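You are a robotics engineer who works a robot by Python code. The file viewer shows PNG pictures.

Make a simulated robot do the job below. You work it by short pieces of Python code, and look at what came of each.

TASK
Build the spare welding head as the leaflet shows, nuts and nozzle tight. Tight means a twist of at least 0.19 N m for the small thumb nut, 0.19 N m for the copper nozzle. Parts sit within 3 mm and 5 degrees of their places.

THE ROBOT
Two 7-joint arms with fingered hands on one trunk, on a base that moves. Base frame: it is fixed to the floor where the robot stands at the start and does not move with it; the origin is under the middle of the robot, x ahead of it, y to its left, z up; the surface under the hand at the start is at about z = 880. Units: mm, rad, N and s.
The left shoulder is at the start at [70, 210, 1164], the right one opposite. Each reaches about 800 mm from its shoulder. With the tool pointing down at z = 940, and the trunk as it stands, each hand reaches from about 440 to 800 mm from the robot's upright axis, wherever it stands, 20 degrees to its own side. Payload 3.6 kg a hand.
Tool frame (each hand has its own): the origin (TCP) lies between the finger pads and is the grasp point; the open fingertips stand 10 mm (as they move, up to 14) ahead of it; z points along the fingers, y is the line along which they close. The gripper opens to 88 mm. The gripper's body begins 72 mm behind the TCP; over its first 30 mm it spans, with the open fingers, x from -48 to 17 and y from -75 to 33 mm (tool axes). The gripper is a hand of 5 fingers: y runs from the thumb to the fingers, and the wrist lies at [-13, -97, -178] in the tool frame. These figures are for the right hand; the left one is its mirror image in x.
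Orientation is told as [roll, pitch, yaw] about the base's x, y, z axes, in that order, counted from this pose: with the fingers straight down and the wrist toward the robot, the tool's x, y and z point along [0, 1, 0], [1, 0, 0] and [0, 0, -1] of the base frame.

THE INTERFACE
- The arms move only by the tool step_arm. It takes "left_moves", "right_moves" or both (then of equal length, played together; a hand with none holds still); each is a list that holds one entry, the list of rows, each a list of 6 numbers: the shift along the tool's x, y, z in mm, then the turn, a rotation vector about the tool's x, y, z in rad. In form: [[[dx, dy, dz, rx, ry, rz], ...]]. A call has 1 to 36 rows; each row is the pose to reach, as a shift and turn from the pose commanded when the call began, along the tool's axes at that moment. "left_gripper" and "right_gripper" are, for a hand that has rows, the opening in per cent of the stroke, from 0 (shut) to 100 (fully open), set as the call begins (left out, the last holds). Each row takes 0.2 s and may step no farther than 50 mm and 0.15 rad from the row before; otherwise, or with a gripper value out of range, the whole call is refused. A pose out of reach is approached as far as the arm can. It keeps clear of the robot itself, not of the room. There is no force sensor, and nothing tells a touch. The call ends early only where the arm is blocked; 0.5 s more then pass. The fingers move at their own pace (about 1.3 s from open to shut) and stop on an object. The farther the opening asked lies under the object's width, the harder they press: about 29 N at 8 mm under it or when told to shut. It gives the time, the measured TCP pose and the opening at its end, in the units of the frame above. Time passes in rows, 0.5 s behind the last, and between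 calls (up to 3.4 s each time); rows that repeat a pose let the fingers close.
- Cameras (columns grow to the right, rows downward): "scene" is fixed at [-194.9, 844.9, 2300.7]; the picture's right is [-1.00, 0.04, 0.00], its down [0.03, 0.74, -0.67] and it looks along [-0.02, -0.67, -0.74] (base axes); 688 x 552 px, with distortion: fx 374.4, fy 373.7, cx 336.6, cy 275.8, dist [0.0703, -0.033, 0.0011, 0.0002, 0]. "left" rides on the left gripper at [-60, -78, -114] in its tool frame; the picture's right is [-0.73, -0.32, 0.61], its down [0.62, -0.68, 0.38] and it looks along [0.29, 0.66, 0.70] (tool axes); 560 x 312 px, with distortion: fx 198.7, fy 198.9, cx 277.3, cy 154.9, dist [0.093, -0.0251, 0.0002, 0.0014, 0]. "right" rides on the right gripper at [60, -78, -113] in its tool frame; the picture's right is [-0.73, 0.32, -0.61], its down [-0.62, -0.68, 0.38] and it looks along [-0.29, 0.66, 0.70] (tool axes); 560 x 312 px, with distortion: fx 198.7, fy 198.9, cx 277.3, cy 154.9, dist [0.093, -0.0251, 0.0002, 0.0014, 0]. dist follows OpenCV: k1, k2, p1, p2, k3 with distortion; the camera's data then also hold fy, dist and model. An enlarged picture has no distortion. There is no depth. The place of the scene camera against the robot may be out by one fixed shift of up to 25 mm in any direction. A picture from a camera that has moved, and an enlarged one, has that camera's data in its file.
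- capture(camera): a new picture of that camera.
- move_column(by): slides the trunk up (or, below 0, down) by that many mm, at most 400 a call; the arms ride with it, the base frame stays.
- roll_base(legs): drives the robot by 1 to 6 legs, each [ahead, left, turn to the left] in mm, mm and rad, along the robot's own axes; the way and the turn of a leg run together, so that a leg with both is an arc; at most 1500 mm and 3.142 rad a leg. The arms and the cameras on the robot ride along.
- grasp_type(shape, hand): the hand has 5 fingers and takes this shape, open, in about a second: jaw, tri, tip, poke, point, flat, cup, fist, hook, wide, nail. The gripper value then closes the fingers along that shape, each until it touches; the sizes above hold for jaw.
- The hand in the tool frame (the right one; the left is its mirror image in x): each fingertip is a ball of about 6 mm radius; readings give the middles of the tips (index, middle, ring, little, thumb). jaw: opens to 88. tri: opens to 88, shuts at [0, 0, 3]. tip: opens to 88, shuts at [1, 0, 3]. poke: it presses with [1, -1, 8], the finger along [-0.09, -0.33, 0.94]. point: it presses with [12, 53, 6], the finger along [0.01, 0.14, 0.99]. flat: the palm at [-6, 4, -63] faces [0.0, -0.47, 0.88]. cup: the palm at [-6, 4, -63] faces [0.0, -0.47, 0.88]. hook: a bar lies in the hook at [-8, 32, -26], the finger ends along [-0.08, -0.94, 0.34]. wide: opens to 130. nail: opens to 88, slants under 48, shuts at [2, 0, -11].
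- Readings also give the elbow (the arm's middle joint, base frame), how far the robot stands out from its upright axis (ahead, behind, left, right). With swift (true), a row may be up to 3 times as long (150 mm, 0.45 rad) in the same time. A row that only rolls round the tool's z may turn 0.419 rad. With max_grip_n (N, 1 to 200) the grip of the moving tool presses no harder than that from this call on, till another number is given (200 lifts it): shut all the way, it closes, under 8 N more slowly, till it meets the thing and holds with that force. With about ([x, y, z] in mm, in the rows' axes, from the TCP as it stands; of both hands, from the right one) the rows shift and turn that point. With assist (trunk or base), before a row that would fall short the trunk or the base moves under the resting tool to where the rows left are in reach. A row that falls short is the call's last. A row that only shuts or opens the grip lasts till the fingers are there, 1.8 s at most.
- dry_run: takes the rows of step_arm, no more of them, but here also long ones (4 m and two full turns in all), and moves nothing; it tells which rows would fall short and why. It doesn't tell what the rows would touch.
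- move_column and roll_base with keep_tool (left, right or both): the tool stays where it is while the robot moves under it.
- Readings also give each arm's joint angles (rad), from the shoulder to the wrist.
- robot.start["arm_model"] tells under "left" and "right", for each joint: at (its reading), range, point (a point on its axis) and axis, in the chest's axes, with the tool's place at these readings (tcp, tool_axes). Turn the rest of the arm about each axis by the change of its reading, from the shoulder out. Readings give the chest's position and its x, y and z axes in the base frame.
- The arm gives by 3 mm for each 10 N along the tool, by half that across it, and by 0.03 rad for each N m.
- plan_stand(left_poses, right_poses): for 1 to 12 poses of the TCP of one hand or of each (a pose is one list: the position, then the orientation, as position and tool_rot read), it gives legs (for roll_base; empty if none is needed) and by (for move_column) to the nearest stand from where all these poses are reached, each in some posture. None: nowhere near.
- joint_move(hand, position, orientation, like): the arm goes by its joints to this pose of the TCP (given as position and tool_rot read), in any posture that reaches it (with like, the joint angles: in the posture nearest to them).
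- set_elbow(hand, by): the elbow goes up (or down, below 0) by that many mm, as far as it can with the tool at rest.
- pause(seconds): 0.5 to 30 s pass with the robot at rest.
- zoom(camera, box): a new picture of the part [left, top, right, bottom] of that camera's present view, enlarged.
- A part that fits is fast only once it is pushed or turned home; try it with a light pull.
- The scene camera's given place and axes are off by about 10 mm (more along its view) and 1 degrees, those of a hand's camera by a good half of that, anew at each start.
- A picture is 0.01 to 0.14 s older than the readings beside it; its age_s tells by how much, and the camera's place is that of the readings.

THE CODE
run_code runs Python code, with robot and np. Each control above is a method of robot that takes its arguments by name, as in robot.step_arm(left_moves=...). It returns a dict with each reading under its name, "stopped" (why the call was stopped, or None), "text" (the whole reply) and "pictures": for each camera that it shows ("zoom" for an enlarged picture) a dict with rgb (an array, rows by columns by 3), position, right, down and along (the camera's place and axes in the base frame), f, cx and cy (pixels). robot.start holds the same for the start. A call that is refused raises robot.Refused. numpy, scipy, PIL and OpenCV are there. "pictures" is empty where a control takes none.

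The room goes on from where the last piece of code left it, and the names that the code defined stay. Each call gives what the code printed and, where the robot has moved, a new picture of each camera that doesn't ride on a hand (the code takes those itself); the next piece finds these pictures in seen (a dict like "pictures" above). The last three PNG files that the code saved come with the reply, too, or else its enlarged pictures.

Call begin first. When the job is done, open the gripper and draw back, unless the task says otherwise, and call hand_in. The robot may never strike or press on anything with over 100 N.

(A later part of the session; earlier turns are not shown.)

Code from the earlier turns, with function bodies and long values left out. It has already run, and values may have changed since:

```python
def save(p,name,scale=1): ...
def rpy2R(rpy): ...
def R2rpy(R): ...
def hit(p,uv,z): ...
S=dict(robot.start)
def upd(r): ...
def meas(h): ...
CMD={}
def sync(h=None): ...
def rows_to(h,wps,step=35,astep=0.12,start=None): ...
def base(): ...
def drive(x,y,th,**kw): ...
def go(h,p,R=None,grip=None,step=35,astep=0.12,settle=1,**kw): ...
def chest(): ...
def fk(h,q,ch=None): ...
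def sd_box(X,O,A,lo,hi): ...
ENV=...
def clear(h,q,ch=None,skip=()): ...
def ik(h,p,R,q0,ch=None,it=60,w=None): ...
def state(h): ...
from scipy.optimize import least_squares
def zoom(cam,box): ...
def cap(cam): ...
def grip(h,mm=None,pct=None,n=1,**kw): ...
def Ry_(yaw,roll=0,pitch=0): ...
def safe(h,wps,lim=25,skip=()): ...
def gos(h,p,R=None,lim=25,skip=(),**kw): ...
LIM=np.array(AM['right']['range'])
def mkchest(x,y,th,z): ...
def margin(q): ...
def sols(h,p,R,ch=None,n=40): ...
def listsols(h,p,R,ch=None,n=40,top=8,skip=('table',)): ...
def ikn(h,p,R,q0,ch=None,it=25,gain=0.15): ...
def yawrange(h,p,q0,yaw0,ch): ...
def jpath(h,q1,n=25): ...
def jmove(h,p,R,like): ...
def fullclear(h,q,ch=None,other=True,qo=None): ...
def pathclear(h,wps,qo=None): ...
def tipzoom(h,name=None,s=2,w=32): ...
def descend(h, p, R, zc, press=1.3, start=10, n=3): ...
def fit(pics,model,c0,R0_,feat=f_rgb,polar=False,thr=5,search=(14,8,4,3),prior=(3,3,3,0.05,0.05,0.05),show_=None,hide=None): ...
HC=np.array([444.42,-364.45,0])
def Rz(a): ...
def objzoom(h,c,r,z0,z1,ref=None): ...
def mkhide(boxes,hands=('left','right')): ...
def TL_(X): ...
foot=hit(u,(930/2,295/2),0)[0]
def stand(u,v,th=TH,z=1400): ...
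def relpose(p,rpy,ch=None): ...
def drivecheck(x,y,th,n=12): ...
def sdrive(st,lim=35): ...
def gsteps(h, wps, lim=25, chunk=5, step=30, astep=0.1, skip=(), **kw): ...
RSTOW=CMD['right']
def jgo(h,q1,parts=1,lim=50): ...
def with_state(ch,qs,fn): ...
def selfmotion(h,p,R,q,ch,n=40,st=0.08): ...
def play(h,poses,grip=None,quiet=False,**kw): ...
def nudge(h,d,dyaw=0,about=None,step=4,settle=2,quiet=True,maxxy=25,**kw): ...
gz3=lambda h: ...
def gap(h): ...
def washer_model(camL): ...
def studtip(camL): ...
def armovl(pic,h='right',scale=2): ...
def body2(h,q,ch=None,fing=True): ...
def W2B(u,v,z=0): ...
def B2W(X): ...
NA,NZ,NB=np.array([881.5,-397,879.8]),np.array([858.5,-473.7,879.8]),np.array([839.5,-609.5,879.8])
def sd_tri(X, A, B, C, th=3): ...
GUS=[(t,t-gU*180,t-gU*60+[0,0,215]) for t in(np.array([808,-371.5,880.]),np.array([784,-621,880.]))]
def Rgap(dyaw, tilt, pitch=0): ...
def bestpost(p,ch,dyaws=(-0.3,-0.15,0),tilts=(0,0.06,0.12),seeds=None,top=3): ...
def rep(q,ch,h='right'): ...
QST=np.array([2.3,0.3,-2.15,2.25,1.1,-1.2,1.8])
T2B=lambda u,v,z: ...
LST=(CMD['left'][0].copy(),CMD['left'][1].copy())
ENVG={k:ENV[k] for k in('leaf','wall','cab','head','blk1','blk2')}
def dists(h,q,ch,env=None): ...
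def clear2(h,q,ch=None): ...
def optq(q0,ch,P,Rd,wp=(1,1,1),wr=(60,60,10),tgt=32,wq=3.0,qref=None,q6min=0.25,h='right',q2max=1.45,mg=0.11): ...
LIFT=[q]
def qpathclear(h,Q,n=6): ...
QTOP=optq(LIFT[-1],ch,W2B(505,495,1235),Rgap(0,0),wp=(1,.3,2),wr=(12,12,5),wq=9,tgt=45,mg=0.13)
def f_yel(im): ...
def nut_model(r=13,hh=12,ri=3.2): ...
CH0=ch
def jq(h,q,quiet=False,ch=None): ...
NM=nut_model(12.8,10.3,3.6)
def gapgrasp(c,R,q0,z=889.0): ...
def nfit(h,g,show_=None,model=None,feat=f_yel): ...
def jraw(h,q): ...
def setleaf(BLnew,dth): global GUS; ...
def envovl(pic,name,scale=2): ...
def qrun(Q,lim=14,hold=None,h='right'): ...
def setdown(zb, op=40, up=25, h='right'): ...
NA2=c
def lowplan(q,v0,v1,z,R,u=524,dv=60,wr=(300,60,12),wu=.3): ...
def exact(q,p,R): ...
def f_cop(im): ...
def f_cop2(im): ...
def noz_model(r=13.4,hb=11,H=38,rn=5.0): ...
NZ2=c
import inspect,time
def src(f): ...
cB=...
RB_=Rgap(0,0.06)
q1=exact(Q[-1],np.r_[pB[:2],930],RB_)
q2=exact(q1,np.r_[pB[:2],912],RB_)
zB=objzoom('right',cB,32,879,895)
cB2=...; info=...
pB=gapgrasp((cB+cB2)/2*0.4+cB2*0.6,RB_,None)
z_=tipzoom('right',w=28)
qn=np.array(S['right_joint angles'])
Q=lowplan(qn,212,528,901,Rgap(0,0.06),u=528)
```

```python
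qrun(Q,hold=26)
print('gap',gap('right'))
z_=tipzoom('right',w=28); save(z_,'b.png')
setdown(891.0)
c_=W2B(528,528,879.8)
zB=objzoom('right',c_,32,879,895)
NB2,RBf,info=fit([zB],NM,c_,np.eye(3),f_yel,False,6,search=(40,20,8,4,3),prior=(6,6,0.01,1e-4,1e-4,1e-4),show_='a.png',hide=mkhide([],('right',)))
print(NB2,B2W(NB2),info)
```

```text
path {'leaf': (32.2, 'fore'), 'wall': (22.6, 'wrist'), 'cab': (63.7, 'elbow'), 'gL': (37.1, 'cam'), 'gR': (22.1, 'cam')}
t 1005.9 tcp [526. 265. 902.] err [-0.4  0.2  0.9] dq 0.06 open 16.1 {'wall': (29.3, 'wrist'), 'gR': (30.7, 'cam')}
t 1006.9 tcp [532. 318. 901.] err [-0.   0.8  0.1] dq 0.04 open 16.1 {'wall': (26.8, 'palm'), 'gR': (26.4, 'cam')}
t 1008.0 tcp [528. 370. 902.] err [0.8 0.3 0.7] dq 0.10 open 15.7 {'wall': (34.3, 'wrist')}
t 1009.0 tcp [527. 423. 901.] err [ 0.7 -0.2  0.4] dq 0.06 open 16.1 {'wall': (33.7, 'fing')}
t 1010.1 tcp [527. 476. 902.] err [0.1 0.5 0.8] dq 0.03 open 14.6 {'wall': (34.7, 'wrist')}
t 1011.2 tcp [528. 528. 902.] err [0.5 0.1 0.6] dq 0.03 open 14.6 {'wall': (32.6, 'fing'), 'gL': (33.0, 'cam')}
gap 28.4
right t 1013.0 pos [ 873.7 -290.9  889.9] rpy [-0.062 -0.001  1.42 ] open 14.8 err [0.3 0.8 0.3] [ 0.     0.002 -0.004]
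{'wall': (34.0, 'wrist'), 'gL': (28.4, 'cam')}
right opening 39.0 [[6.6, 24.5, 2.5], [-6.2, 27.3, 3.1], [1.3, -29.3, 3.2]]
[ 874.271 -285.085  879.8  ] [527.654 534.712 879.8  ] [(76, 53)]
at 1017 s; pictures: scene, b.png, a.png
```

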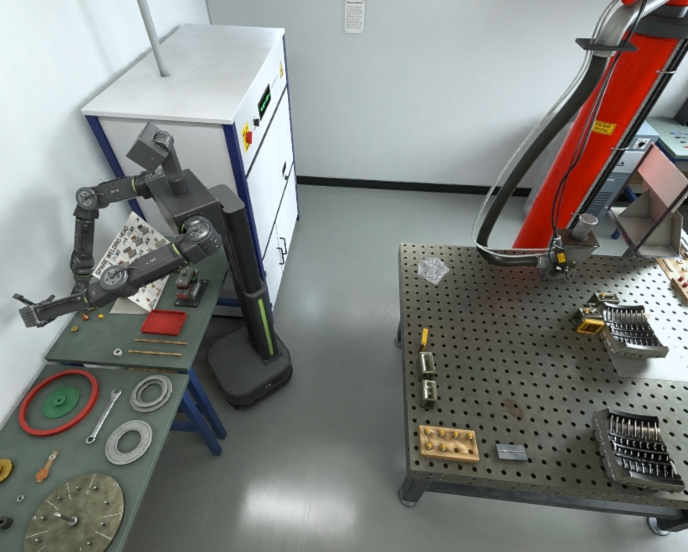

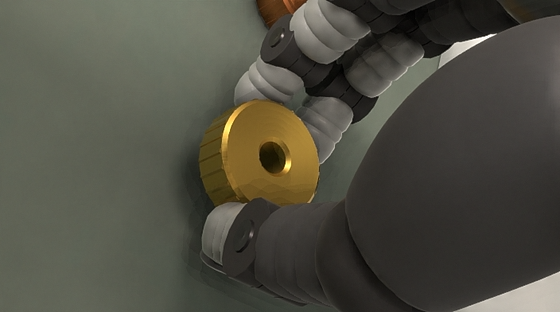

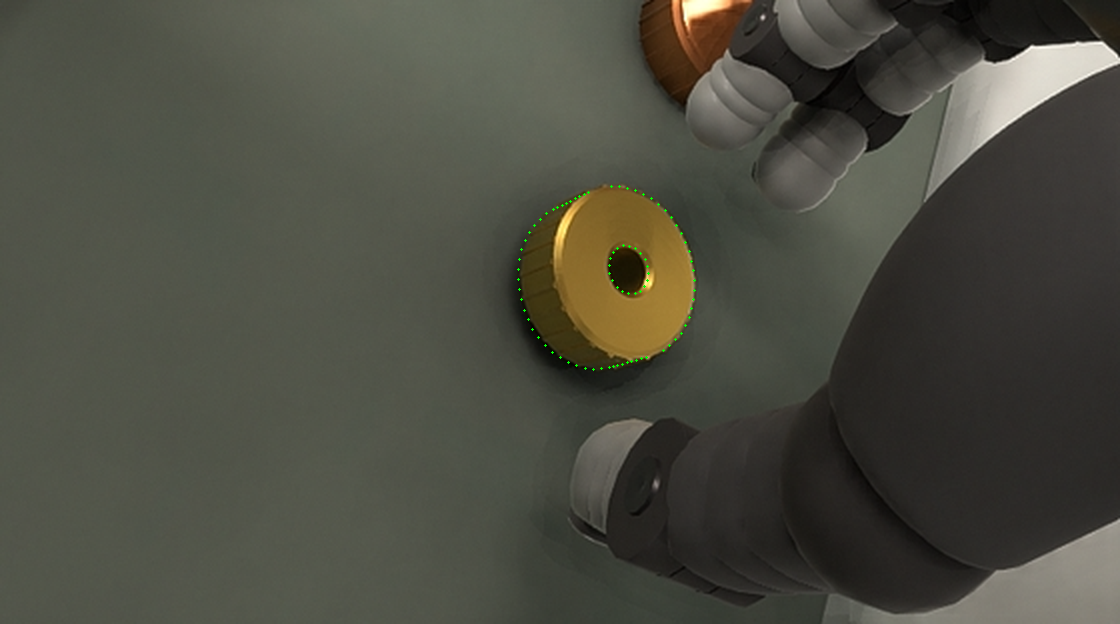

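```python
qn=np.array(S['right_joint angles']); print(rep(qn,CH0))
for q in LIFT: print(rep(np.array(q),CH0))
print('TOP',rep(np.array(QTOP),CH0)); print('ST',rep(np.array(QST),CH0))
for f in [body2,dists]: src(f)
O,A,lo,hi=ENVG['leaf']; print([B2W(O+A@np.array([a,b,c])).round() for a in (lo[0],hi[0]) for b in (lo[1],hi[1]) for c in (lo[2],hi[2])])
print([[B2W(x).round() for x in g_] for g_ in GUS]); print(ENVG.keys(),ENV.keys())
```

```text
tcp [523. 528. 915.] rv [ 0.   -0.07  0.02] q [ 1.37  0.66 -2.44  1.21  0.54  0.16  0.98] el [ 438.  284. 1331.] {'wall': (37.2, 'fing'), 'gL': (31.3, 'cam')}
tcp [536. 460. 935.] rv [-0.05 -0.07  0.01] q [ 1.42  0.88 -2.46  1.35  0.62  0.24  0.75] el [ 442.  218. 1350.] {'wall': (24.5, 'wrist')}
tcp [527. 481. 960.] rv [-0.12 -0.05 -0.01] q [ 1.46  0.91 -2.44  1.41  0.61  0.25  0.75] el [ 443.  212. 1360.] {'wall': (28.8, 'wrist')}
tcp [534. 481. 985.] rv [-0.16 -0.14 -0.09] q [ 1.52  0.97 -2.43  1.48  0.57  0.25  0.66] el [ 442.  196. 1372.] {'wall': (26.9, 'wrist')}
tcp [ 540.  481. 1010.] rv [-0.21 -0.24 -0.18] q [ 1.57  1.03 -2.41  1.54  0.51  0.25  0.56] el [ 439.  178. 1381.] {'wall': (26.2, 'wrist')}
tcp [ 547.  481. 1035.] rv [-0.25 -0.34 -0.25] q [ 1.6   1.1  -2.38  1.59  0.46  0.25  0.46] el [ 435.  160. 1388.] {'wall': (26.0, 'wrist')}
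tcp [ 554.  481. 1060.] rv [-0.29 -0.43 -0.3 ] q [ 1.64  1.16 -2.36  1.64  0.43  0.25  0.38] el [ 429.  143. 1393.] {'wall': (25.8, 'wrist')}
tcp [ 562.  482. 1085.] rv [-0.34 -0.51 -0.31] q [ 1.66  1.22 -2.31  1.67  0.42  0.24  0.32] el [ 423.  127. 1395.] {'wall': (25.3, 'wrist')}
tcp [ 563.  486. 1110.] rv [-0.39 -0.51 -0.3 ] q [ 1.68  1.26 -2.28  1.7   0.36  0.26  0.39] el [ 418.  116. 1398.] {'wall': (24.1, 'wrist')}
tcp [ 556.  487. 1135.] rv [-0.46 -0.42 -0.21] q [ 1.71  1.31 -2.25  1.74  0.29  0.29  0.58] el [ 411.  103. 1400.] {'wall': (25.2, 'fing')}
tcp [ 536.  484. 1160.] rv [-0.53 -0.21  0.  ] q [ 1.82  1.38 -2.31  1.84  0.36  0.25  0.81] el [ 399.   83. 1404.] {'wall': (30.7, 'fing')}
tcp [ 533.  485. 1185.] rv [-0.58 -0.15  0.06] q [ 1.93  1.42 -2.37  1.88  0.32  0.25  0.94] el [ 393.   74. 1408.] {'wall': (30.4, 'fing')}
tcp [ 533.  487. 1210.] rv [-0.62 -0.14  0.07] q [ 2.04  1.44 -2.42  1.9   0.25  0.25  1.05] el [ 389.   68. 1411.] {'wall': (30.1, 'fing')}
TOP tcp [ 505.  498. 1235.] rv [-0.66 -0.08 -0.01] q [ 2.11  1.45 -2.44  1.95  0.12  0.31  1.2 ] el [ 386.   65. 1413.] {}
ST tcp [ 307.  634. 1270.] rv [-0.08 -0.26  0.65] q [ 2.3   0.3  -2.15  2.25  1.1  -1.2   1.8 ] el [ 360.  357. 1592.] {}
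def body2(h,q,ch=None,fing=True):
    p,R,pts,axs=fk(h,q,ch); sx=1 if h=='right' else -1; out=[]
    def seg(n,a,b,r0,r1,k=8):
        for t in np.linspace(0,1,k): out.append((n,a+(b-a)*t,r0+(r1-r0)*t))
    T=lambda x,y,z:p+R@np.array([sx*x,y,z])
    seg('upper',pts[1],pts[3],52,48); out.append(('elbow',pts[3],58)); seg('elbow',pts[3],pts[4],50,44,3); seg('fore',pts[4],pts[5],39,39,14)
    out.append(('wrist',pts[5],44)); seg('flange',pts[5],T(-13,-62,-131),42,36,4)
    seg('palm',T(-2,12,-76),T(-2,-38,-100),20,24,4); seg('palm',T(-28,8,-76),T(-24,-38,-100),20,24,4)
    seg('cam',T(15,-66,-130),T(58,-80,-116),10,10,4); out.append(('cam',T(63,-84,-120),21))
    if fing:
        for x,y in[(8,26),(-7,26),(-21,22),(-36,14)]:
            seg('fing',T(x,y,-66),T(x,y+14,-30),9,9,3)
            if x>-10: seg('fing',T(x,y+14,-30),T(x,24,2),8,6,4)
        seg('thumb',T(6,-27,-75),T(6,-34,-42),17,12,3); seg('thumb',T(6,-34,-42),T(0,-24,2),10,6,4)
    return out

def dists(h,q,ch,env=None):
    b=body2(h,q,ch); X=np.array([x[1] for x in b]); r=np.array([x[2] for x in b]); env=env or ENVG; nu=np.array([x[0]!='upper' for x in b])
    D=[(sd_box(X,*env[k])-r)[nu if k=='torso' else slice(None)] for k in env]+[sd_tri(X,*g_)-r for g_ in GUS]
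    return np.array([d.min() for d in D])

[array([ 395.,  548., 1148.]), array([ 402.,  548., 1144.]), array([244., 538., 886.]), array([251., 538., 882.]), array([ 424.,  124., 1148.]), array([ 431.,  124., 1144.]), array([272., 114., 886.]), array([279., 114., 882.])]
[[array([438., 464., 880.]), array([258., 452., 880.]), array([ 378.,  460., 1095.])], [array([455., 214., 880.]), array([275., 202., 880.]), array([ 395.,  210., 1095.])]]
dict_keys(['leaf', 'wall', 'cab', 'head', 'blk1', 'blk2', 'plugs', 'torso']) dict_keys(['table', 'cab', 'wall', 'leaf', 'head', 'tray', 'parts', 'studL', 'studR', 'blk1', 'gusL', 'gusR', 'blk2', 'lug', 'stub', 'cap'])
at 1017 s; pictures: none, as the robot has not moved
```

```python
qa=exact(qn,W2B(524,525,945),Rgap(0,0.06)); print(rep(qa,CH0))
Qx=[qa]+[np.array(q) for q in LIFT[1:]]+[np.array(QTOP)]
for a,b in zip([qn]+Qx[:-1],Qx): print(np.abs(a-b).max().round(2),qpathclear('right',[a,b]))
print('to stow',qpathclear('right',[np.array(QTOP),np.array(QST)],n=20))
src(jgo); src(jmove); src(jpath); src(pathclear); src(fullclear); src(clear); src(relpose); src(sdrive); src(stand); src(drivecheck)
```

```text
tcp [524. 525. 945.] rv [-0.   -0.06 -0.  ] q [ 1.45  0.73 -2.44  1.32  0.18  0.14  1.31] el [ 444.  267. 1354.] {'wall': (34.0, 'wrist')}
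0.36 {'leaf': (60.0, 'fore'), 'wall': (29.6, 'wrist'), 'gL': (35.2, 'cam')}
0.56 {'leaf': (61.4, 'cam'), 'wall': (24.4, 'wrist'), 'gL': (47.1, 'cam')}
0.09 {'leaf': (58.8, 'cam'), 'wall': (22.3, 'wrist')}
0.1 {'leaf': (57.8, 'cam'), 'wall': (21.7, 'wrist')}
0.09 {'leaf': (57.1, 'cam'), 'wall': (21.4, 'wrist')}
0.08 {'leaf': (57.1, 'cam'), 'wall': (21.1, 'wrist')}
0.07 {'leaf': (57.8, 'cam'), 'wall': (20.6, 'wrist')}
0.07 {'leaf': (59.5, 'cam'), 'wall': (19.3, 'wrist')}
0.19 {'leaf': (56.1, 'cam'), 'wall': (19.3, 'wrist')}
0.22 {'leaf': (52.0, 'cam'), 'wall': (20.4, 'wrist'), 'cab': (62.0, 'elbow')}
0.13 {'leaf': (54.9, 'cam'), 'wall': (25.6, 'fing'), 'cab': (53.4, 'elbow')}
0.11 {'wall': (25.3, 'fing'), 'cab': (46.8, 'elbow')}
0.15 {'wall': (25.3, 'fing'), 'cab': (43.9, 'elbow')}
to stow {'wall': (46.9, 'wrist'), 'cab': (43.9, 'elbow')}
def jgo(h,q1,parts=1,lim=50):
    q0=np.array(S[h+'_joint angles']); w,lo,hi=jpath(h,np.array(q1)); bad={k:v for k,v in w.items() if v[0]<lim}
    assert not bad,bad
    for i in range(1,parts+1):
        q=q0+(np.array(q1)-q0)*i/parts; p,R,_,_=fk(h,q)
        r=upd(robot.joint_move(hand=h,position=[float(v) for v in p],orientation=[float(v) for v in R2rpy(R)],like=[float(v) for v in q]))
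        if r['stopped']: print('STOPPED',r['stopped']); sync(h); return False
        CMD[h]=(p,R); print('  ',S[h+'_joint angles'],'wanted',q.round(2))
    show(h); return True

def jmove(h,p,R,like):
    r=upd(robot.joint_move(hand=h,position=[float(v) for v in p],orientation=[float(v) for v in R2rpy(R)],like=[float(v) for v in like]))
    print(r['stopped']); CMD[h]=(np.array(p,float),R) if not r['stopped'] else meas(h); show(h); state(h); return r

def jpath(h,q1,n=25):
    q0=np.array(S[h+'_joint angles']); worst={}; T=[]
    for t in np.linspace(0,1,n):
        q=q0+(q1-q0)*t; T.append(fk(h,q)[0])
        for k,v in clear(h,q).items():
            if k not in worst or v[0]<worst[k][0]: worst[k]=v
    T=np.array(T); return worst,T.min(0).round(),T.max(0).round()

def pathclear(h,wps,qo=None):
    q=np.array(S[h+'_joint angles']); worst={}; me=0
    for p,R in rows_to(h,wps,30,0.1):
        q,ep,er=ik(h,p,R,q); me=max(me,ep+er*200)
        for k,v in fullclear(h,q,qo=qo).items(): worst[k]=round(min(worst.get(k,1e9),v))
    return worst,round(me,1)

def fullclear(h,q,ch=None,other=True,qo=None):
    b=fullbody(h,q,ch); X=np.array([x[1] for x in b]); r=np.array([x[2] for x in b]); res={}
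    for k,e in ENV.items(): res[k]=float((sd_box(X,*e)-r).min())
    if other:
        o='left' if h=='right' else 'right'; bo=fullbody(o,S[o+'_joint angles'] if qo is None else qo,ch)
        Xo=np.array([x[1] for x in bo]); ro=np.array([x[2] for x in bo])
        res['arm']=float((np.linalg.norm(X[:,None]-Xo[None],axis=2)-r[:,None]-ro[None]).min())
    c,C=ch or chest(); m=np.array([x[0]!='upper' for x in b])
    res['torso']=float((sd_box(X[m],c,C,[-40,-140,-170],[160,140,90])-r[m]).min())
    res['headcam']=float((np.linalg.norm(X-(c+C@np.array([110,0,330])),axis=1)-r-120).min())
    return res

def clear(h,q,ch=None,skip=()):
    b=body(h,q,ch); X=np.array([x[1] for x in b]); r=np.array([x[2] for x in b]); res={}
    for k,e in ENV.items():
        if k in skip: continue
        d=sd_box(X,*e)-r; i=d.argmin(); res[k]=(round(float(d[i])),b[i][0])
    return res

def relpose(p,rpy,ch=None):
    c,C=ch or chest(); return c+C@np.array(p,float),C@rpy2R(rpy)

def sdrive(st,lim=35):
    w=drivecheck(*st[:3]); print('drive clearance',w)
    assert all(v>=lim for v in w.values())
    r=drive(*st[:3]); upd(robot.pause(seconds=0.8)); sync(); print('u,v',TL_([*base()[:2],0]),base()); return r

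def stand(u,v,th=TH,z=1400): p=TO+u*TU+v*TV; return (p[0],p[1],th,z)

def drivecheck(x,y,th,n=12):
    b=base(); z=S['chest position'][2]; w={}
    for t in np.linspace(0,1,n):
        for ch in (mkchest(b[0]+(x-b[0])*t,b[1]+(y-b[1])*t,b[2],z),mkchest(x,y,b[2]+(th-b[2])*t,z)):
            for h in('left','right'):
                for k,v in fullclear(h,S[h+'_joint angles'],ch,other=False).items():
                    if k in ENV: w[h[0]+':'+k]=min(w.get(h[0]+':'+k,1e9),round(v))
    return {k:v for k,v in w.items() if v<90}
at 1017 s; pictures: none, as the robot has not moved
```

```python
print([round(fullclear('right',q)['arm']) for q in Qx])
assert min(fullclear('right',q)['arm'] for q in Qx)>30
qrun(Qx[:1]); 
qb=(Qx[0]+Qx[1])/2; print(rep(qb,CH0))
qrun([qb]+Qx[1:])
state('left')
```

```text
[156, 185, 175, 168, 164, 163, 162, 158, 158, 155, 156, 161, 148]
path {'leaf': (60.0, 'fore'), 'wall': (29.6, 'wrist'), 'gL': (35.2, 'cam')}
t 1018.3 tcp [525. 525. 944.] err [ 0.8 -0.1 -0.7] dq 0.11 open 40.1 {}
tcp [524. 501. 951.] rv [-0.05 -0.04 -0.01] q [ 1.46  0.82 -2.44  1.37  0.4   0.19  1.03] el [ 445.  240. 1357.] {'wall': (30.0, 'wrist')}
path {'leaf': (50.1, 'cam'), 'wall': (20.2, 'wrist'), 'cab': (44.0, 'elbow'), 'gL': (41.6, 'cam')}
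t 1019.4 tcp [523. 501. 950.] err [-1.1  0.8 -0.4] dq 0.04 open 40.1 {'wall': (32.3, 'wrist')}
t 1020.5 tcp [526. 481. 961.] err [-0.1  0.3  1. ] dq 0.09 open 40.1 {'wall': (30.2, 'wrist')}
t 1021.5 tcp [534. 481. 985.] err [ 0.8 -0.2 -0.1] dq 0.10 open 40.1 {'wall': (29.2, 'wrist')}
t 1022.5 tcp [ 539.  482. 1010.] err [-1.1  0.4 -0.2] dq 0.06 open 40.1 {'wall': (28.7, 'wrist')}
t 1023.4 tcp [ 546.  481. 1035.] err [-1.6 -0.   0.5] dq 0.07 open 40.1 {'wall': (29.3, 'wrist')}
t 1024.3 tcp [ 555.  481. 1061.] err [ 1.  -0.   1.1] dq 0.09 open 40.1 {'wall': (28.3, 'wrist')}
t 1025.3 tcp [ 561.  482. 1085.] err [-1.1 -0.   0.5] dq 0.10 open 40.1 {'wall': (29.1, 'palm')}
t 1026.2 tcp [ 563.  484. 1110.] err [-0.4 -1.3 -0.4] dq 0.06 open 40.1 {'wall': (27.4, 'wrist')}
t 1027.2 tcp [ 556.  486. 1135.] err [ 0.2 -0.8 -0.3] dq 0.03 open 40.1 {'wall': (27.6, 'wrist')}
t 1028.3 tcp [ 537.  484. 1160.] err [ 0.8 -0.2 -0.3] dq 0.03 open 40.1 {'wall': (33.7, 'fing')}
t 1029.2 tcp [ 534.  485. 1184.] err [ 0.8 -0.1 -1.1] dq 0.03 open 40.1 {'wall': (33.9, 'fing')}
t 1030.2 tcp [ 533.  489. 1210.] err [0.1 1.5 0.2] dq 0.08 open 40.1 {'wall': (33.0, 'fing')}
t 1031.2 tcp [ 505.  498. 1234.] err [-0.1 -0.3 -1. ] dq 0.06 open 40.1 {}
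left q [1.286, -0.073, -1.344, 0.347, 2.122, -1.176, 0.688] elbow [487.7, -48.7, 1320.3] {'table': (222, 'fing'), 'cab': (556, 'upper'), 'wall': (101, 'fing'), 'leaf': (169, 'fing'), 'head': (402, 'upper'), 'tray': (293, 'fing'), 'parts': (538, 'fing'), 'studL': (339, 'upper'), 'studR': (393, 'upper'), 'blk1': (365, 'upper'), 'gusL': (255, 'fing'), 'gusR': (496, 'fing'), 'blk2': (346, 'upper'), 'lug': (381, 'upper'), 'stub': (354, 'upper'), 'cap': (239, 'fing')}
at 1031 s; pictures: scene
```

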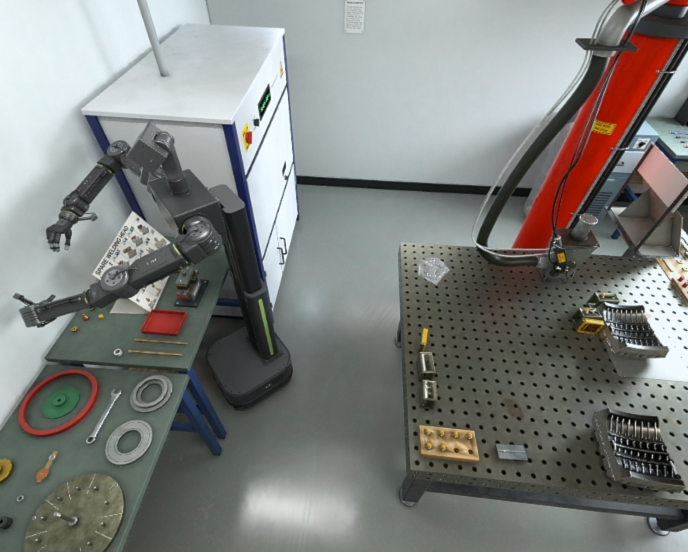

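```python
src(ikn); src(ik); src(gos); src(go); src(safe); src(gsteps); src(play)
pL_,RL2=relpose([400,230,-170],[0,0,-0.2]); print(B2W(pL_), LST)
print(pathclear('left',[(pL_,RL2)]))
```

```text
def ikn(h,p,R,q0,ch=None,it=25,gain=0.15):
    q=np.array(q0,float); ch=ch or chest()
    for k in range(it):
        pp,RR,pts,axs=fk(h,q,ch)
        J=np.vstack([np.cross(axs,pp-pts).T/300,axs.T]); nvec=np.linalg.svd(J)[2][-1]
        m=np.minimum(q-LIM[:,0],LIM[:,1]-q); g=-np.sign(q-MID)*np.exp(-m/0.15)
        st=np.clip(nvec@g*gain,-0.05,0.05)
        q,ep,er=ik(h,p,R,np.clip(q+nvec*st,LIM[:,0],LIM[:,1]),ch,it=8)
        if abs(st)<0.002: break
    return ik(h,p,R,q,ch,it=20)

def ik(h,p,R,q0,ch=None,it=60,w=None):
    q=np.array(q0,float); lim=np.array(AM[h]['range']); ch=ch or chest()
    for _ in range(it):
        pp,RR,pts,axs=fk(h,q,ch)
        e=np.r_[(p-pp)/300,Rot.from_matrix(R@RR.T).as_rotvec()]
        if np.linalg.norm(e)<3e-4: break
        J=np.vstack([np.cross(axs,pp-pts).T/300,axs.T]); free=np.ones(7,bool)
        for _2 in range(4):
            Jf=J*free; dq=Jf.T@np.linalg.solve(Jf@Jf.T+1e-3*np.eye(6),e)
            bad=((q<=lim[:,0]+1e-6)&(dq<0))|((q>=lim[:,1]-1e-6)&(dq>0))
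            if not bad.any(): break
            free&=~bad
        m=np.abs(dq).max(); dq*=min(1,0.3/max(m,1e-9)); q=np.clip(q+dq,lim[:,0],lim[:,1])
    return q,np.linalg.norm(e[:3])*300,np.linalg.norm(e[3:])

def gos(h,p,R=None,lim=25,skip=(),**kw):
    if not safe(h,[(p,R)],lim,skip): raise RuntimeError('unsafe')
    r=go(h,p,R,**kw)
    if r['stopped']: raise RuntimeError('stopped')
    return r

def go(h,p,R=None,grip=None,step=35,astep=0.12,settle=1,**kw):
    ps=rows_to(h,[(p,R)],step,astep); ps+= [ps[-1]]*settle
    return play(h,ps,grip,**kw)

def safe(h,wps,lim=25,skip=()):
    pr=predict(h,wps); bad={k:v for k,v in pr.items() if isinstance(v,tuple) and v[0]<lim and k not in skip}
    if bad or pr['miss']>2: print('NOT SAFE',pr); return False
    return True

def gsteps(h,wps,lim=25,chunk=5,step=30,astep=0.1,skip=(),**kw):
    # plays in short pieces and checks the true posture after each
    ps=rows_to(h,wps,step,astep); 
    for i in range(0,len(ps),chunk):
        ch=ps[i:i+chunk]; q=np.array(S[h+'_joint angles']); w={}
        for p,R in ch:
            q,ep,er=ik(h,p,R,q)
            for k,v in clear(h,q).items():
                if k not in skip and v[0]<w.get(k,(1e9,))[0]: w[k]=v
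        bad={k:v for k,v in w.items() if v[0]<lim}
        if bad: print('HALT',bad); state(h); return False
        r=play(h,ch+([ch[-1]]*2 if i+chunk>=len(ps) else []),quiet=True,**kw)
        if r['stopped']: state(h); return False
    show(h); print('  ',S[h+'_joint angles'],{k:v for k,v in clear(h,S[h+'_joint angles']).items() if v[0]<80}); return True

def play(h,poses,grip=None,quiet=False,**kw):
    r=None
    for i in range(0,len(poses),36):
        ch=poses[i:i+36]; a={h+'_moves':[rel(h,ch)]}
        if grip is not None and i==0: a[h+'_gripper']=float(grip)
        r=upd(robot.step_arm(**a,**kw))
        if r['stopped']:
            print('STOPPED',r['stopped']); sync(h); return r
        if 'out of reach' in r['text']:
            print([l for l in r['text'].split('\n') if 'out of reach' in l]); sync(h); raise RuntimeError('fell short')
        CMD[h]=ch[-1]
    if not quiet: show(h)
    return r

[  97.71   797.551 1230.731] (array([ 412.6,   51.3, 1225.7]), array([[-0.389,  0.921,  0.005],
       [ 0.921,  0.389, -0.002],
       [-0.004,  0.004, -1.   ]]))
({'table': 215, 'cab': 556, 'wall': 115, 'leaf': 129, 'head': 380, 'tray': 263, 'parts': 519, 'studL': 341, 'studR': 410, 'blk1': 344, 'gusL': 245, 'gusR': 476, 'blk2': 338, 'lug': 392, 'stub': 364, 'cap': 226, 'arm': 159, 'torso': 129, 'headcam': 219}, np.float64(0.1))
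at 1031 s; pictures: none, as the robot has not moved
```

```python
sync('left') if 'h' in inspect.signature(sync).parameters else sync()
ok=gsteps('left',[(pL_,RL2)],lim=60)
assert ok
qn=np.array(S['right_joint angles']); Qs=[qn+(np.array(QST)-qn)*t for t in (0.25,0.5,0.75,1)]
print([round(fullclear('right',q)['arm']) for q in Qs],[round(fullclear('right',q)['headcam']) for q in Qs]); 
for q in Qs: print(rep(q,CH0))
```

```text
left t 1037.7 pos [ 477.5   32.8 1227.8] rpy [-0.005  0.     0.404] open 19.7 err [-5.3  0.5 -2.9] [-0.004 -0.005  0.006]
   [1.728, 1.424, -1.71, 2.515, 1.061, -1.171, 1.011] {}
[311, 275, 185, 113] [217, 217, 205, 165]
tcp [ 476.  590. 1286.] rv [-0.61 -0.01  0.16] q [ 2.12  1.17 -2.32  2.04  0.31 -0.08  1.41] el [ 419.  132. 1459.] {}
tcp [ 423.  648. 1301.] rv [-0.47  0.03  0.33] q [ 2.18  0.88 -2.26  2.11  0.58 -0.45  1.54] el [ 426.  208. 1510.] {}
tcp [ 359.  664. 1289.] rv [-0.27 -0.04  0.5 ] q [ 2.24  0.59 -2.21  2.18  0.84 -0.83  1.67] el [ 406.  285. 1556.] {}
tcp [ 307.  634. 1270.] rv [-0.08 -0.26  0.65] q [ 2.3   0.3  -2.15  2.25  1.1  -1.2   1.8 ] el [ 360.  357. 1592.] {}
at 1038 s; pictures: scene
```

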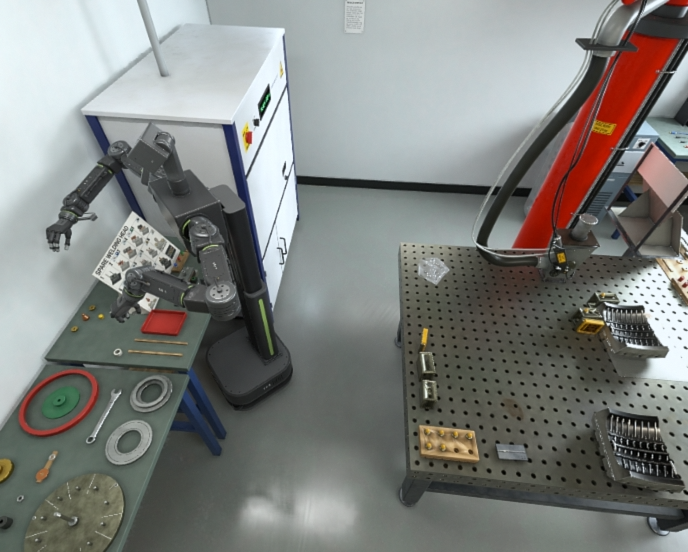

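```python
for q in Qs:
    qm=jq('right',q); print(np.round(qm,2))
print(base(),TL_([*base()[:2],0])); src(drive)
for st_ in [stand(-110,368,0.585),stand(-390,400,0.585)]:
    print(drivecheck(*st_[:3]))
```

```text
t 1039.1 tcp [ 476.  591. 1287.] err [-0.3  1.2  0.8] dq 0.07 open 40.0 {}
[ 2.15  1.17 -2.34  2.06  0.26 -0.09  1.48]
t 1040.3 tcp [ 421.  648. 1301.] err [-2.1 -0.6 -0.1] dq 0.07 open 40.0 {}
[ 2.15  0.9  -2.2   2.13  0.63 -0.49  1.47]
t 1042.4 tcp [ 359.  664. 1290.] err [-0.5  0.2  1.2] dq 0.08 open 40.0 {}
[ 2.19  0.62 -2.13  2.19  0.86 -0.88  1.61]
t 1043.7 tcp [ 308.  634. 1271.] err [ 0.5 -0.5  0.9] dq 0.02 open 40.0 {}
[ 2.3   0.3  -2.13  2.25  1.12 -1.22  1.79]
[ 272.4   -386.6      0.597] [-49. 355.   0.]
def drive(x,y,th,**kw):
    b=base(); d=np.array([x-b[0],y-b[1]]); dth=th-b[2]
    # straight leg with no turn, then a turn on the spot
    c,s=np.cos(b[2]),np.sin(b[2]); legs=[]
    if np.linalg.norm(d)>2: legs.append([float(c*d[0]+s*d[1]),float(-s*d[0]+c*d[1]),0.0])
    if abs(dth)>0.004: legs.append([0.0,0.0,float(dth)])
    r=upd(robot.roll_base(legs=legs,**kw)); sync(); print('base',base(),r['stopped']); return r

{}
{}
at 1044 s; pictures: scene
```

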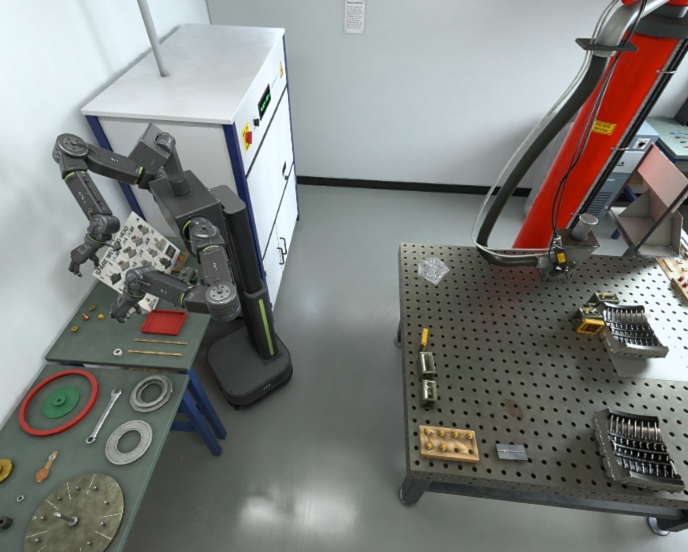

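```python
r=sdrive(stand(-110,368,0.585)); assert not r['stopped']
r=sdrive(stand(-390,400,0.585)); assert not r['stopped']
print([ (k,S[k]) for k in S if 'stand' in k or 'out' in k])
```

```text
drive clearance {}
base [ 221.2   -365.4      0.591] None
u,v [-103.  371.    0.] [ 221.1   -365.4      0.591]
drive clearance {}
base [ -66.4   -300.2      0.574] None
u,v [-396.  402.    0.] [ -66.3   -300.2      0.574]
[('stands out', [501.0, 267.0, 574.0, 349.0]), ("right joints allow a turn about the tool's z of", [2.967, -0.873]), ("left joints allow a turn about the tool's z of", [2.443, 0.0]), ('right hand out of reach, approached as far as the arm can', 'row 1 (row 1: joint 4 at its end (1 is at the shoulder); short by 6.0 mm and 0.0 rad)')]
at 1050 s; pictures: scene
```

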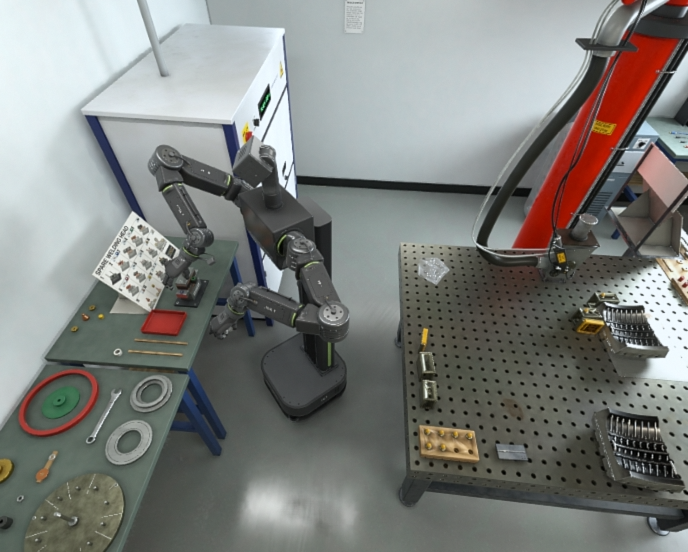

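```python
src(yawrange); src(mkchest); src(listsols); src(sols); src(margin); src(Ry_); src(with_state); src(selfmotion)
print(RSTOW, B2W(HC), TL_(HC), LIM)
for k,(O,A,lo,hi) in ENV.items(): 
    C_=np.array([B2W(O+A@np.array([a,b,c])) for a in (lo[0],hi[0]) for b in (lo[1],hi[1]) for c in (lo[2],hi[2])]); print(k,C_.min(0).round(),C_.max(0).round())
```

```text
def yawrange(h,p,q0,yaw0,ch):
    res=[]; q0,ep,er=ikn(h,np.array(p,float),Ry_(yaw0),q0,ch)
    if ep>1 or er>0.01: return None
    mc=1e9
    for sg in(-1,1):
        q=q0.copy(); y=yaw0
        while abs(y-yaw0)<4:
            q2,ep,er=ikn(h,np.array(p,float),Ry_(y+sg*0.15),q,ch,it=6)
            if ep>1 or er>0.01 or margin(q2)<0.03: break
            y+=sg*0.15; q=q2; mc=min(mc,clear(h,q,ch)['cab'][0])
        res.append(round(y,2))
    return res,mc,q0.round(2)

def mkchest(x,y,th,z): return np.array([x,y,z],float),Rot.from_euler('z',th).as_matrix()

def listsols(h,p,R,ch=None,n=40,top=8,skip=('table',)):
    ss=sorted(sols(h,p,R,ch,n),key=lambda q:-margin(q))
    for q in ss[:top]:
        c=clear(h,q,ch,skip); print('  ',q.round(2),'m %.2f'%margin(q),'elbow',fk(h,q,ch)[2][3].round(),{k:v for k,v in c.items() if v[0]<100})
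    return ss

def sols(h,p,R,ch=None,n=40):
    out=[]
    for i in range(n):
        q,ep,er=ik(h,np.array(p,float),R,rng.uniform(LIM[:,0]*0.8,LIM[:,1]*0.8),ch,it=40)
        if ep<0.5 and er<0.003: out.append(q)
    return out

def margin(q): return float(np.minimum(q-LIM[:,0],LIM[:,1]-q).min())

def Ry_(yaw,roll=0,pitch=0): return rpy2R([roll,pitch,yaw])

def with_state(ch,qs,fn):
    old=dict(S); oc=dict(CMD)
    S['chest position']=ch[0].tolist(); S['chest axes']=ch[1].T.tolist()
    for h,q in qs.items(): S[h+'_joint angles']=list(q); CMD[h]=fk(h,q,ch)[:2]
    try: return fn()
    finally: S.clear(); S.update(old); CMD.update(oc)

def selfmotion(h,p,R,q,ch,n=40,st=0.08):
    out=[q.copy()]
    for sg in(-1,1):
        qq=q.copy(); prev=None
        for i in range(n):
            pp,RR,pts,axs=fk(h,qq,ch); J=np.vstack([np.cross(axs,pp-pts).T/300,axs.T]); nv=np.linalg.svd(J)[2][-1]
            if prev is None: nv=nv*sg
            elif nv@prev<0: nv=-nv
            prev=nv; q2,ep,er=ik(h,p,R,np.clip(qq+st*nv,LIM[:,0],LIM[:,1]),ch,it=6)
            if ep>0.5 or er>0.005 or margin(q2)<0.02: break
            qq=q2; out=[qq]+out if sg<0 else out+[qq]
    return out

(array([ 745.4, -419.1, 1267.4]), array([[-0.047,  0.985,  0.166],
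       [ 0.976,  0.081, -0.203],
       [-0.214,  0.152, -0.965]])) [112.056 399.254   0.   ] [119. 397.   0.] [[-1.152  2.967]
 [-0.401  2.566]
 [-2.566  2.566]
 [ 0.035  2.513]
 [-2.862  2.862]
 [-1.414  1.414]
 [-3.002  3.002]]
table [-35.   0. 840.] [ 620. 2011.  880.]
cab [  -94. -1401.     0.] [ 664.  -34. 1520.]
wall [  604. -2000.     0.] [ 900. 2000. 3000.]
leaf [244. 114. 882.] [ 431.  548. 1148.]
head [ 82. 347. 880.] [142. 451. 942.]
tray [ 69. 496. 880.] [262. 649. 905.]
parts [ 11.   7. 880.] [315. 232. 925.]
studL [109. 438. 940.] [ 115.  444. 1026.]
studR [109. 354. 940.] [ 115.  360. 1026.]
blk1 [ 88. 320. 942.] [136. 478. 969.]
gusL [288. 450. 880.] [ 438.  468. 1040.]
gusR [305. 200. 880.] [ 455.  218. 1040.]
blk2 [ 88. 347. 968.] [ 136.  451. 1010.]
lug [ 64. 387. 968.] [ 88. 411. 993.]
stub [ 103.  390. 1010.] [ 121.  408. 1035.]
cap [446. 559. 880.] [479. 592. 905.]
at 1050 s; pictures: none, as the robot has not moved
```

```python
def clear3(h,q,ch=None,skip=('table','cap')):
    b=body2(h,q,ch); X=np.array([x[1] for x in b]); r=np.array([x[2] for x in b]); res={}
    for k,e in ENV.items():
        if k in skip or k.startswith('gus'): continue
        d=sd_box(X,*e)-r; i=d.argmin(); res[k]=(round(float(d[i]),1),b[i][0])
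    for k,g_ in zip(('gL','gR'),GUS):
        d=sd_tri(X,*g_)-r; i=d.argmin(); res[k]=(round(float(d[i]),1),b[i][0])
    return res
def near(c,l=45): return {k:v for k,v in c.items() if v[0]<l}
CAP0=W2B(462,575,879.8)
qL0=np.array([1.2,0.5,-1.4,1.3,1.2,-1.0,0.7])
for (u0,v0,th_,zc_) in [(-170,480,-0.115,1250),(-170,480,-0.115,1170),(-200,560,-0.3,1200),(-170,600,-0.3,1250)]:
    ch_=mkchest(*stand(u0,v0,th_,zc_)); print('STAND',u0,v0,th_,zc_)
    for nm_,c_ in (('NB',NB2),('NZ',NZ2),('NA',NA2),('cap',CAP0)):
        out=[]
        for ya_ in (-0.13,-0.4,-0.7,-1.0,-1.3,-1.7):
            q_,ep,er=ikn('left',np.r_[c_[:2],891],Ry_(ya_),qL0,ch_)
            if ep<1 and er<0.01:
                c=clear3('left',q_,ch_); k=min(c,key=lambda k:c[k][0]); out.append('%.1f:m%.2f %s%d'%(ya_,margin(q_),k,c[k][0]))
        print('  ',nm_,out)
```

```text
STAND -170 480 -0.115 1250
   NB ['-0.1:m0.41 leaf-5', '-0.4:m0.44 leaf15']
   NZ ['-0.1:m0.58 wall28', '-0.4:m0.60 wall27', '-0.7:m0.42 wall25']
   NA ['-0.1:m0.59 wall14', '-0.4:m0.49 wall14']
   cap ['-0.1:m0.44 leaf-1', '-0.4:m0.59 leaf12', '-0.7:m0.69 leaf15', '-1.0:m0.64 leaf41', '-1.3:m0.45 gL71']
STAND -170 480 -0.115 1170
   NB ['-0.1:m0.43 leaf2', '-0.4:m0.53 gL20', '-0.7:m0.55 wall24', '-1.0:m0.16 wall22']
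   NZ ['-0.1:m0.44 wall28', '-0.4:m0.54 wall27', '-0.7:m0.56 wall25', '-1.0:m0.39 wall22']
   NA ['-0.1:m0.50 wall14', '-0.4:m0.57 wall14', '-0.7:m0.53 wall11']
   cap ['-0.1:m0.33 leaf-1', '-0.4:m0.46 leaf12', '-0.7:m0.54 leaf15', '-1.0:m0.51 leaf41', '-1.3:m0.39 gL71', '-1.7:m0.10 gL64']
STAND -200 560 -0.3 1200
   NB ['-0.1:m0.47 leaf0', '-0.4:m0.54 gL20', '-0.7:m0.41 wall24']
   NZ ['-0.1:m0.47 wall28', '-0.4:m0.59 wall27', '-0.7:m0.63 wall25', '-1.0:m0.16 wall23']
   NA ['-0.1:m0.52 wall14', '-0.4:m0.62 wall14', '-0.7:m0.56 wall11']
   cap ['-0.1:m0.33 leaf-1', '-0.4:m0.46 leaf12', '-0.7:m0.58 leaf15', '-1.0:m0.59 leaf41', '-1.3:m0.46 gL71', '-1.7:m0.13 gL64']
STAND -170 600 -0.3 1250
   NB ['-0.1:m0.37 leaf1', '-0.4:m0.45 gL20', '-0.7:m0.45 wall24']
   NZ ['-0.1:m0.49 wall28', '-0.4:m0.63 wall27', '-0.7:m0.66 wall25', '-1.0:m0.46 wall22']
   NA ['-0.1:m0.54 wall14', '-0.4:m0.67 wall14', '-0.7:m0.71 wall11', '-1.0:m0.40 wall9']
   cap ['-0.1:m0.33 leaf-1', '-0.4:m0.48 leaf12', '-0.7:m0.63 leaf15', '-1.0:m0.69 leaf41', '-1.3:m0.59 gL71', '-1.7:m0.30 gL64']
at 1050 s; pictures: none, as the robot has not moved
```

```python
sync()
pR_,RR_=relpose([400,-230,-90],[0,-0.3,0.2]); print(pR_, meas('right')[0], R2rpy(meas('right')[1]))
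print(pathclear('right',[(pR_,RR_)])); 
q_=np.array(S['right_joint angles'])
for p_,R_ in rows_to('right',[(pR_,RR_)],30,0.1): q_,ep,er=ikn('right',p_,R_,q_,it=3)
print(q_.round(2),ep,er)
ss=listsols('right',pR_,RR_,top=5)
```

```text
[ 397.618 -271.238 1309.687] [ 331.2  -80.3 1270.1] [-0.219 -0.152  0.777]
({'table': 376, 'cab': 67, 'wall': 469, 'leaf': 315, 'head': 348, 'tray': 369, 'parts': 429, 'studL': 271, 'studR': 286, 'blk1': 320, 'gusL': 323, 'gusR': 426, 'blk2': 282, 'lug': 300, 'stub': 265, 'cap': 523, 'arm': 142, 'torso': 83, 'headcam': 176}, np.float64(32.7))
[ 2.2   1.5  -1.93  2.51  1.13 -1.07  0.95] 22.986095501130173 0.04865643857491048
at 1050 s; pictures: none, as the robot has not moved
```

```python
for pp_,rr_ in [([450,-230,-130],[0,0,0.2]),([430,-260,-130],[0,0.2,0.2]),([480,-200,-120],[0,0,0.3]),([420,-230,-160],[0,0,0.2])]:
    pR_,RR_=relpose(pp_,rr_); w_,e_=pathclear('right',[(pR_,RR_)])
    q_=np.array(S['right_joint angles'])
    for p_,R_ in rows_to('right',[(pR_,RR_)],30,0.1): q_,ep,er=ikn('right',p_,R_,q_,it=3)
    ch_=mkchest(*stand(-170,600,-0.3,1250))
    print(pp_,rr_,e_,q_.round(2),{k:v for k,v in w_.items() if v<100},near(clear3('right',q_,ch_),120))
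```

```text
[450, -230, -130] [0, 0, 0.2] 0.0 [ 2.4   1.19 -2.33  2.3   1.28 -0.99  0.98] {} {'cab': (78.0, 'elbow'), 'leaf': (118.9, 'fing')}
[430, -260, -130] [0, 0.2, 0.2] 0.0 [ 2.42  1.22 -2.3   2.21  1.53 -1.14  0.75] {} {'cab': (75.6, 'elbow')}
[480, -200, -120] [0, 0, 0.3] 0.1 [ 2.36  1.03 -2.3   2.18  1.38 -0.88  0.9 ] {} {'cab': (96.4, 'elbow'), 'leaf': (92.5, 'fing')}
[420, -230, -160] [0, 0, 0.2] 0.1 [ 2.36  1.28 -2.36  2.42  1.13 -1.01  1.06] {} {'cab': (70.3, 'elbow'), 'studR': (94.0, 'thumb'), 'blk1': (119.8, 'thumb'), 'blk2': (92.1, 'thumb'), 'stub': (110.6, 'thumb')}
at 1050 s; pictures: none, as the robot has not moved
```

```python
pR_,RR_=relpose([450,-230,-130],[0,0,0.2])
assert gsteps('right',[(pR_,RR_)],lim=60)
r=sdrive(stand(-396,600,0.574)); assert not r['stopped']
r=sdrive(stand(-396,600,-0.3)); assert not r['stopped']
print(drivecheck(*stand(-170,600,-0.3)[:3]))
cap('right'); cap('left')
```

```text
right t 1052.9 pos [ 439.  -243.8 1270.7] rpy [0.001 0.001 0.773] open 40.0 err [-0.5  0.3  1.1] [ 0.002 -0.    -0.003]
   [2.25, 1.223, -2.14, 2.304, 1.264, -1.068, 0.967] {}
drive clearance {}
base [ -39.5  -102.      0.58] None
u,v [-392.  602.    0.] [ -39.5  -102.      0.58]
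drive clearance {}
base [ -48.3   -102.3     -0.323] None
u,v [-401.  601.    0.] [ -48.3   -102.3     -0.323]
{'r:cab': 68}
at 1060 s; pictures: scene
```

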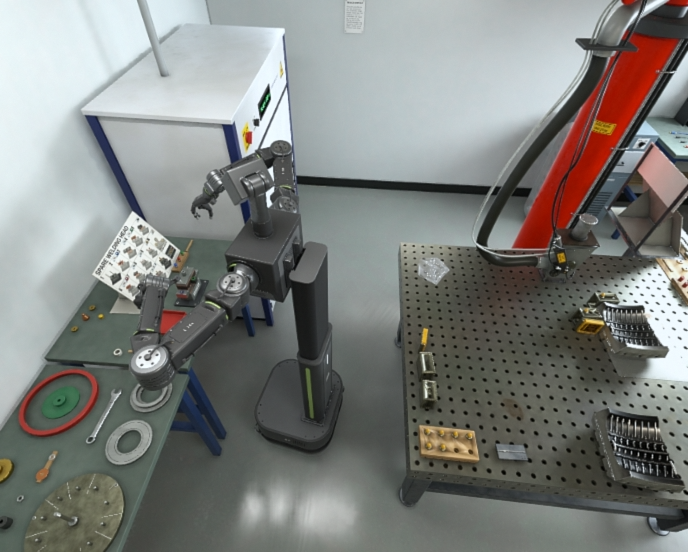

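```python
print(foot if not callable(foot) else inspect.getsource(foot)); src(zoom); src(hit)
z_=zoom('scene',[150,340,370,480]); save(z_,'a.png')
```

```text
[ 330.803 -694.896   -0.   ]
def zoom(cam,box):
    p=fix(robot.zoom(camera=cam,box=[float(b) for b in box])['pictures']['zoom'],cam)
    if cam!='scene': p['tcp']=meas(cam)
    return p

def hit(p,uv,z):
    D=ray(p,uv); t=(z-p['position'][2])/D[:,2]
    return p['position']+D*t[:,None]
at 1060 s; pictures: a.png
```

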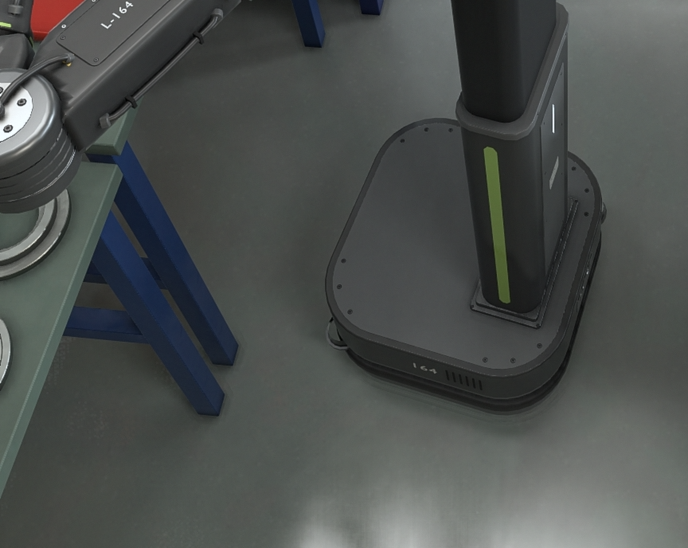

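```python
print('leg',[TL_(x) for x in hit(z_,np.array([[233,365],[238,345],[213,364],[219,416],[224,396]]),0)])
b=base()
for zz in (150,200):
    X_=hit(z_,np.array([[326,285],[345,325],[380,160],[410,125],[440,120],[500,378],[555,350],[600,200],[440,362]]),zz)
    print(zz,[(Rz(-b[2])@(x-[b[0],b[1],0]))[:2].round().tolist() for x in X_])
```

```text
leg [array([ 61., 791.,   0.]), array([ 62., 754.,   0.]), array([100., 793.,   0.]), array([ 62., 882.,   0.]), array([ 63., 847.,   0.])]
150 [[260.0, 141.0], [197.0, 199.0], [264.0, -120.0], [236.0, -209.0], [181.0, -237.0], [-101.0, 207.0], [-179.0, 134.0], [-178.0, -161.0], [10.0, 211.0]]
200 [[244.0, 158.0], [182.0, 214.0], [247.0, -97.0], [220.0, -184.0], [167.0, -211.0], [-108.0, 222.0], [-185.0, 151.0], [-184.0, -138.0], [-1.0, 226.0]]
at 1060 s; pictures: none, as the robot has not moved
```

```python
STP=stand(-195,545,-0.3,1210); ch_=mkchest(*STP)
QLs=[]
for c_,ya_ in ((NB2,-0.7),(NZ2,-0.6),(NA2,-0.4),(CAP0,-1.2),(W2B(310,620,880),-0.7),(W2B(330,700,880),-0.5)):
    for zz in (891,1000):
        q_,ep,er=ikn('left',np.r_[c_[:2],zz],Ry_(ya_),qL0,ch_); QLs.append(q_); print(B2W(c_).round(),zz,round(ep,1),q_.round(2),'m %.2f'%margin(q_),near(clear3('left',q_,ch_)))
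qr0=np.array(S['right_joint angles'])
def restcost(q):
    c=[fullclear('right',q,ch_,qo=QLs[i]) for i in (0,6,8)]
    v=np.array([min(x[k] for x in c) for k in c[0]]); return np.r_[np.maximum(0,130-v)/3,(q-qr0)*3,np.maximum(0,0.25-np.minimum(q-LIM[:,0],LIM[:,1]-q))*100]
sol_=least_squares(restcost,qr0,bounds=(LIM[:,0],LIM[:,1]),max_nfev=40); QRR=sol_.x
print(QRR.round(2),{k:round(v) for k,v in fullclear('right',QRR,ch_,qo=QLs[0]).items() if v<150},B2W(fk('right',QRR,ch_)[0]),R2rpy(fk('right',QRR,ch_)[1]))
```

```text
[528. 535. 880.] 891 0.0 [ 1.27  0.2  -1.36  0.58  1.3  -0.76 -0.04] m 0.54 {'wall': (24.4, 'fing'), 'gL': (44.2, 'cam')}
[528. 535. 880.] 1000 0.0 [ 1.43  0.3  -1.35  0.8   1.29 -0.96  0.1 ] m 0.45 {'wall': (24.4, 'fing'), 'leaf': (7.7, 'cam')}
[527. 587. 880.] 891 0.0 [ 1.25  0.37 -1.39  0.79  1.22 -0.77  0.16] m 0.64 {'wall': (26.5, 'fing')}
[527. 587. 880.] 1000 0.1 [ 1.43  0.45 -1.4   0.96  1.26 -0.96  0.24] m 0.45 {'wall': (26.6, 'fing'), 'leaf': (15.8, 'cam')}
[540. 653. 880.] 891 0.0 [ 1.25  0.47 -1.39  0.82  1.14 -0.78  0.34] m 0.64 {'wall': (14.2, 'fing')}
[540. 653. 880.] 1000 0.0 [ 1.44  0.55 -1.41  0.98  1.2  -0.98  0.38] m 0.44 {'wall': (14.2, 'fing')}
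[462. 575. 880.] 891 0.0 [ 1.19  0.51 -1.31  1.01  1.58 -0.88 -0.56] m 0.54 {}
[462. 575. 880.] 1000 0.0 [ 1.39  0.58 -1.35  1.14  1.63 -1.02 -0.42] m 0.39 {}
[310. 620. 880.] 891 0.0 [ 1.13  0.97 -1.51  2.01  0.73 -0.93  0.86] m 0.49 {'tray': (17.7, 'thumb')}
[310. 620. 880.] 1000 0.0 [ 1.41  1.02 -1.49  2.12  1.02 -1.09  0.81] m 0.33 {'leaf': (39.0, 'fing')}
[330. 700. 880.] 891 0.1 [ 1.1   1.14 -1.48  1.99  0.74 -0.89  0.92] m 0.52 {}
[330. 700. 880.] 1000 0.0 [ 1.37  1.2  -1.44  2.1   1.02 -1.08  0.82] m 0.34 {}
[ 2.55  0.61 -2.05  2.13  1.47 -1.16  0.92] {'cab': 130, 'leaf': 130, 'torso': 130, 'headcam': 130} [ 242.342  362.743 1221.241] [-0.421 -0.086  0.171]
at 1060 s; pictures: none, as the robot has not moved
```

```python
def jm(h,Q,lim=30,quiet=False,hold=None,skip=('table','cap'),tol=0.3):
    assert np.abs(rpy2R([0,0,0])-np.array([[0,1,0],[1,0,0],[0,0,-1.]])).max()<1e-9
    if np.ndim(Q)==1: Q=[Q]
    ch=chest(); qa=np.array(S[h+'_joint angles']); w={}
    for qb in Q:
        for t in np.linspace(0.1,1,8):
            q=qa+(np.array(qb)-qa)*t
            for k,v in clear3(h,q,ch,skip).items(): w[k]=min(w.get(k,1e9),v[0])
            f=fullclear(h,q,ch)
            for k in ('arm','torso','headcam'): w[k]=min(w.get(k,1e9),round(f[k],1))
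        qa=np.array(qb)
    if not quiet: print('path',{k:v for k,v in w.items() if v<lim+40})
    assert min(w.values())>=lim,('too tight',{k:v for k,v in w.items() if v<lim})
    for q in Q:
        assert np.abs(np.array(q)-np.array(S[h+'_joint angles'])).max()<0.85,'big step'
        p,R,_,_=fk(h,q,ch)
        r=upd(robot.joint_move(hand=h,position=[float(v) for v in p],orientation=[float(v) for v in R2rpy(R)],like=[float(v) for v in q]))
        if r['stopped']: print('STOPPED',r['stopped']); sync(h); raise RuntimeError('stopped')
        CMD[h]=(p,R); qm=np.array(S[h+'_joint angles']); dq=np.abs(qm-q).max()
        if not quiet: print('t',S['t'],'W',B2W(meas(h)[0]).round(),'err',(meas(h)[0]-p).round(1),'dq %.2f'%dq,'gap',gap(h))
        assert dq<tol,('posture',qm)
        if hold: assert gap(h)>hold,'lost'
    return qm
jm('right',QRR,lim=60)
print(drivecheck(*STP[:3]))
r=sdrive(STP)
```

```text
path {}
t 1061.9 W [  37.  404. 1409.] err [ 0.8 -0.5  0.4] dq 0.03 gap 53.8
{}
drive clearance {}
base [ 152.4   -178.2     -0.302] None
u,v [-192.  549.    0.] [ 152.4   -178.2     -0.302]
at 1066 s; pictures: scene
```

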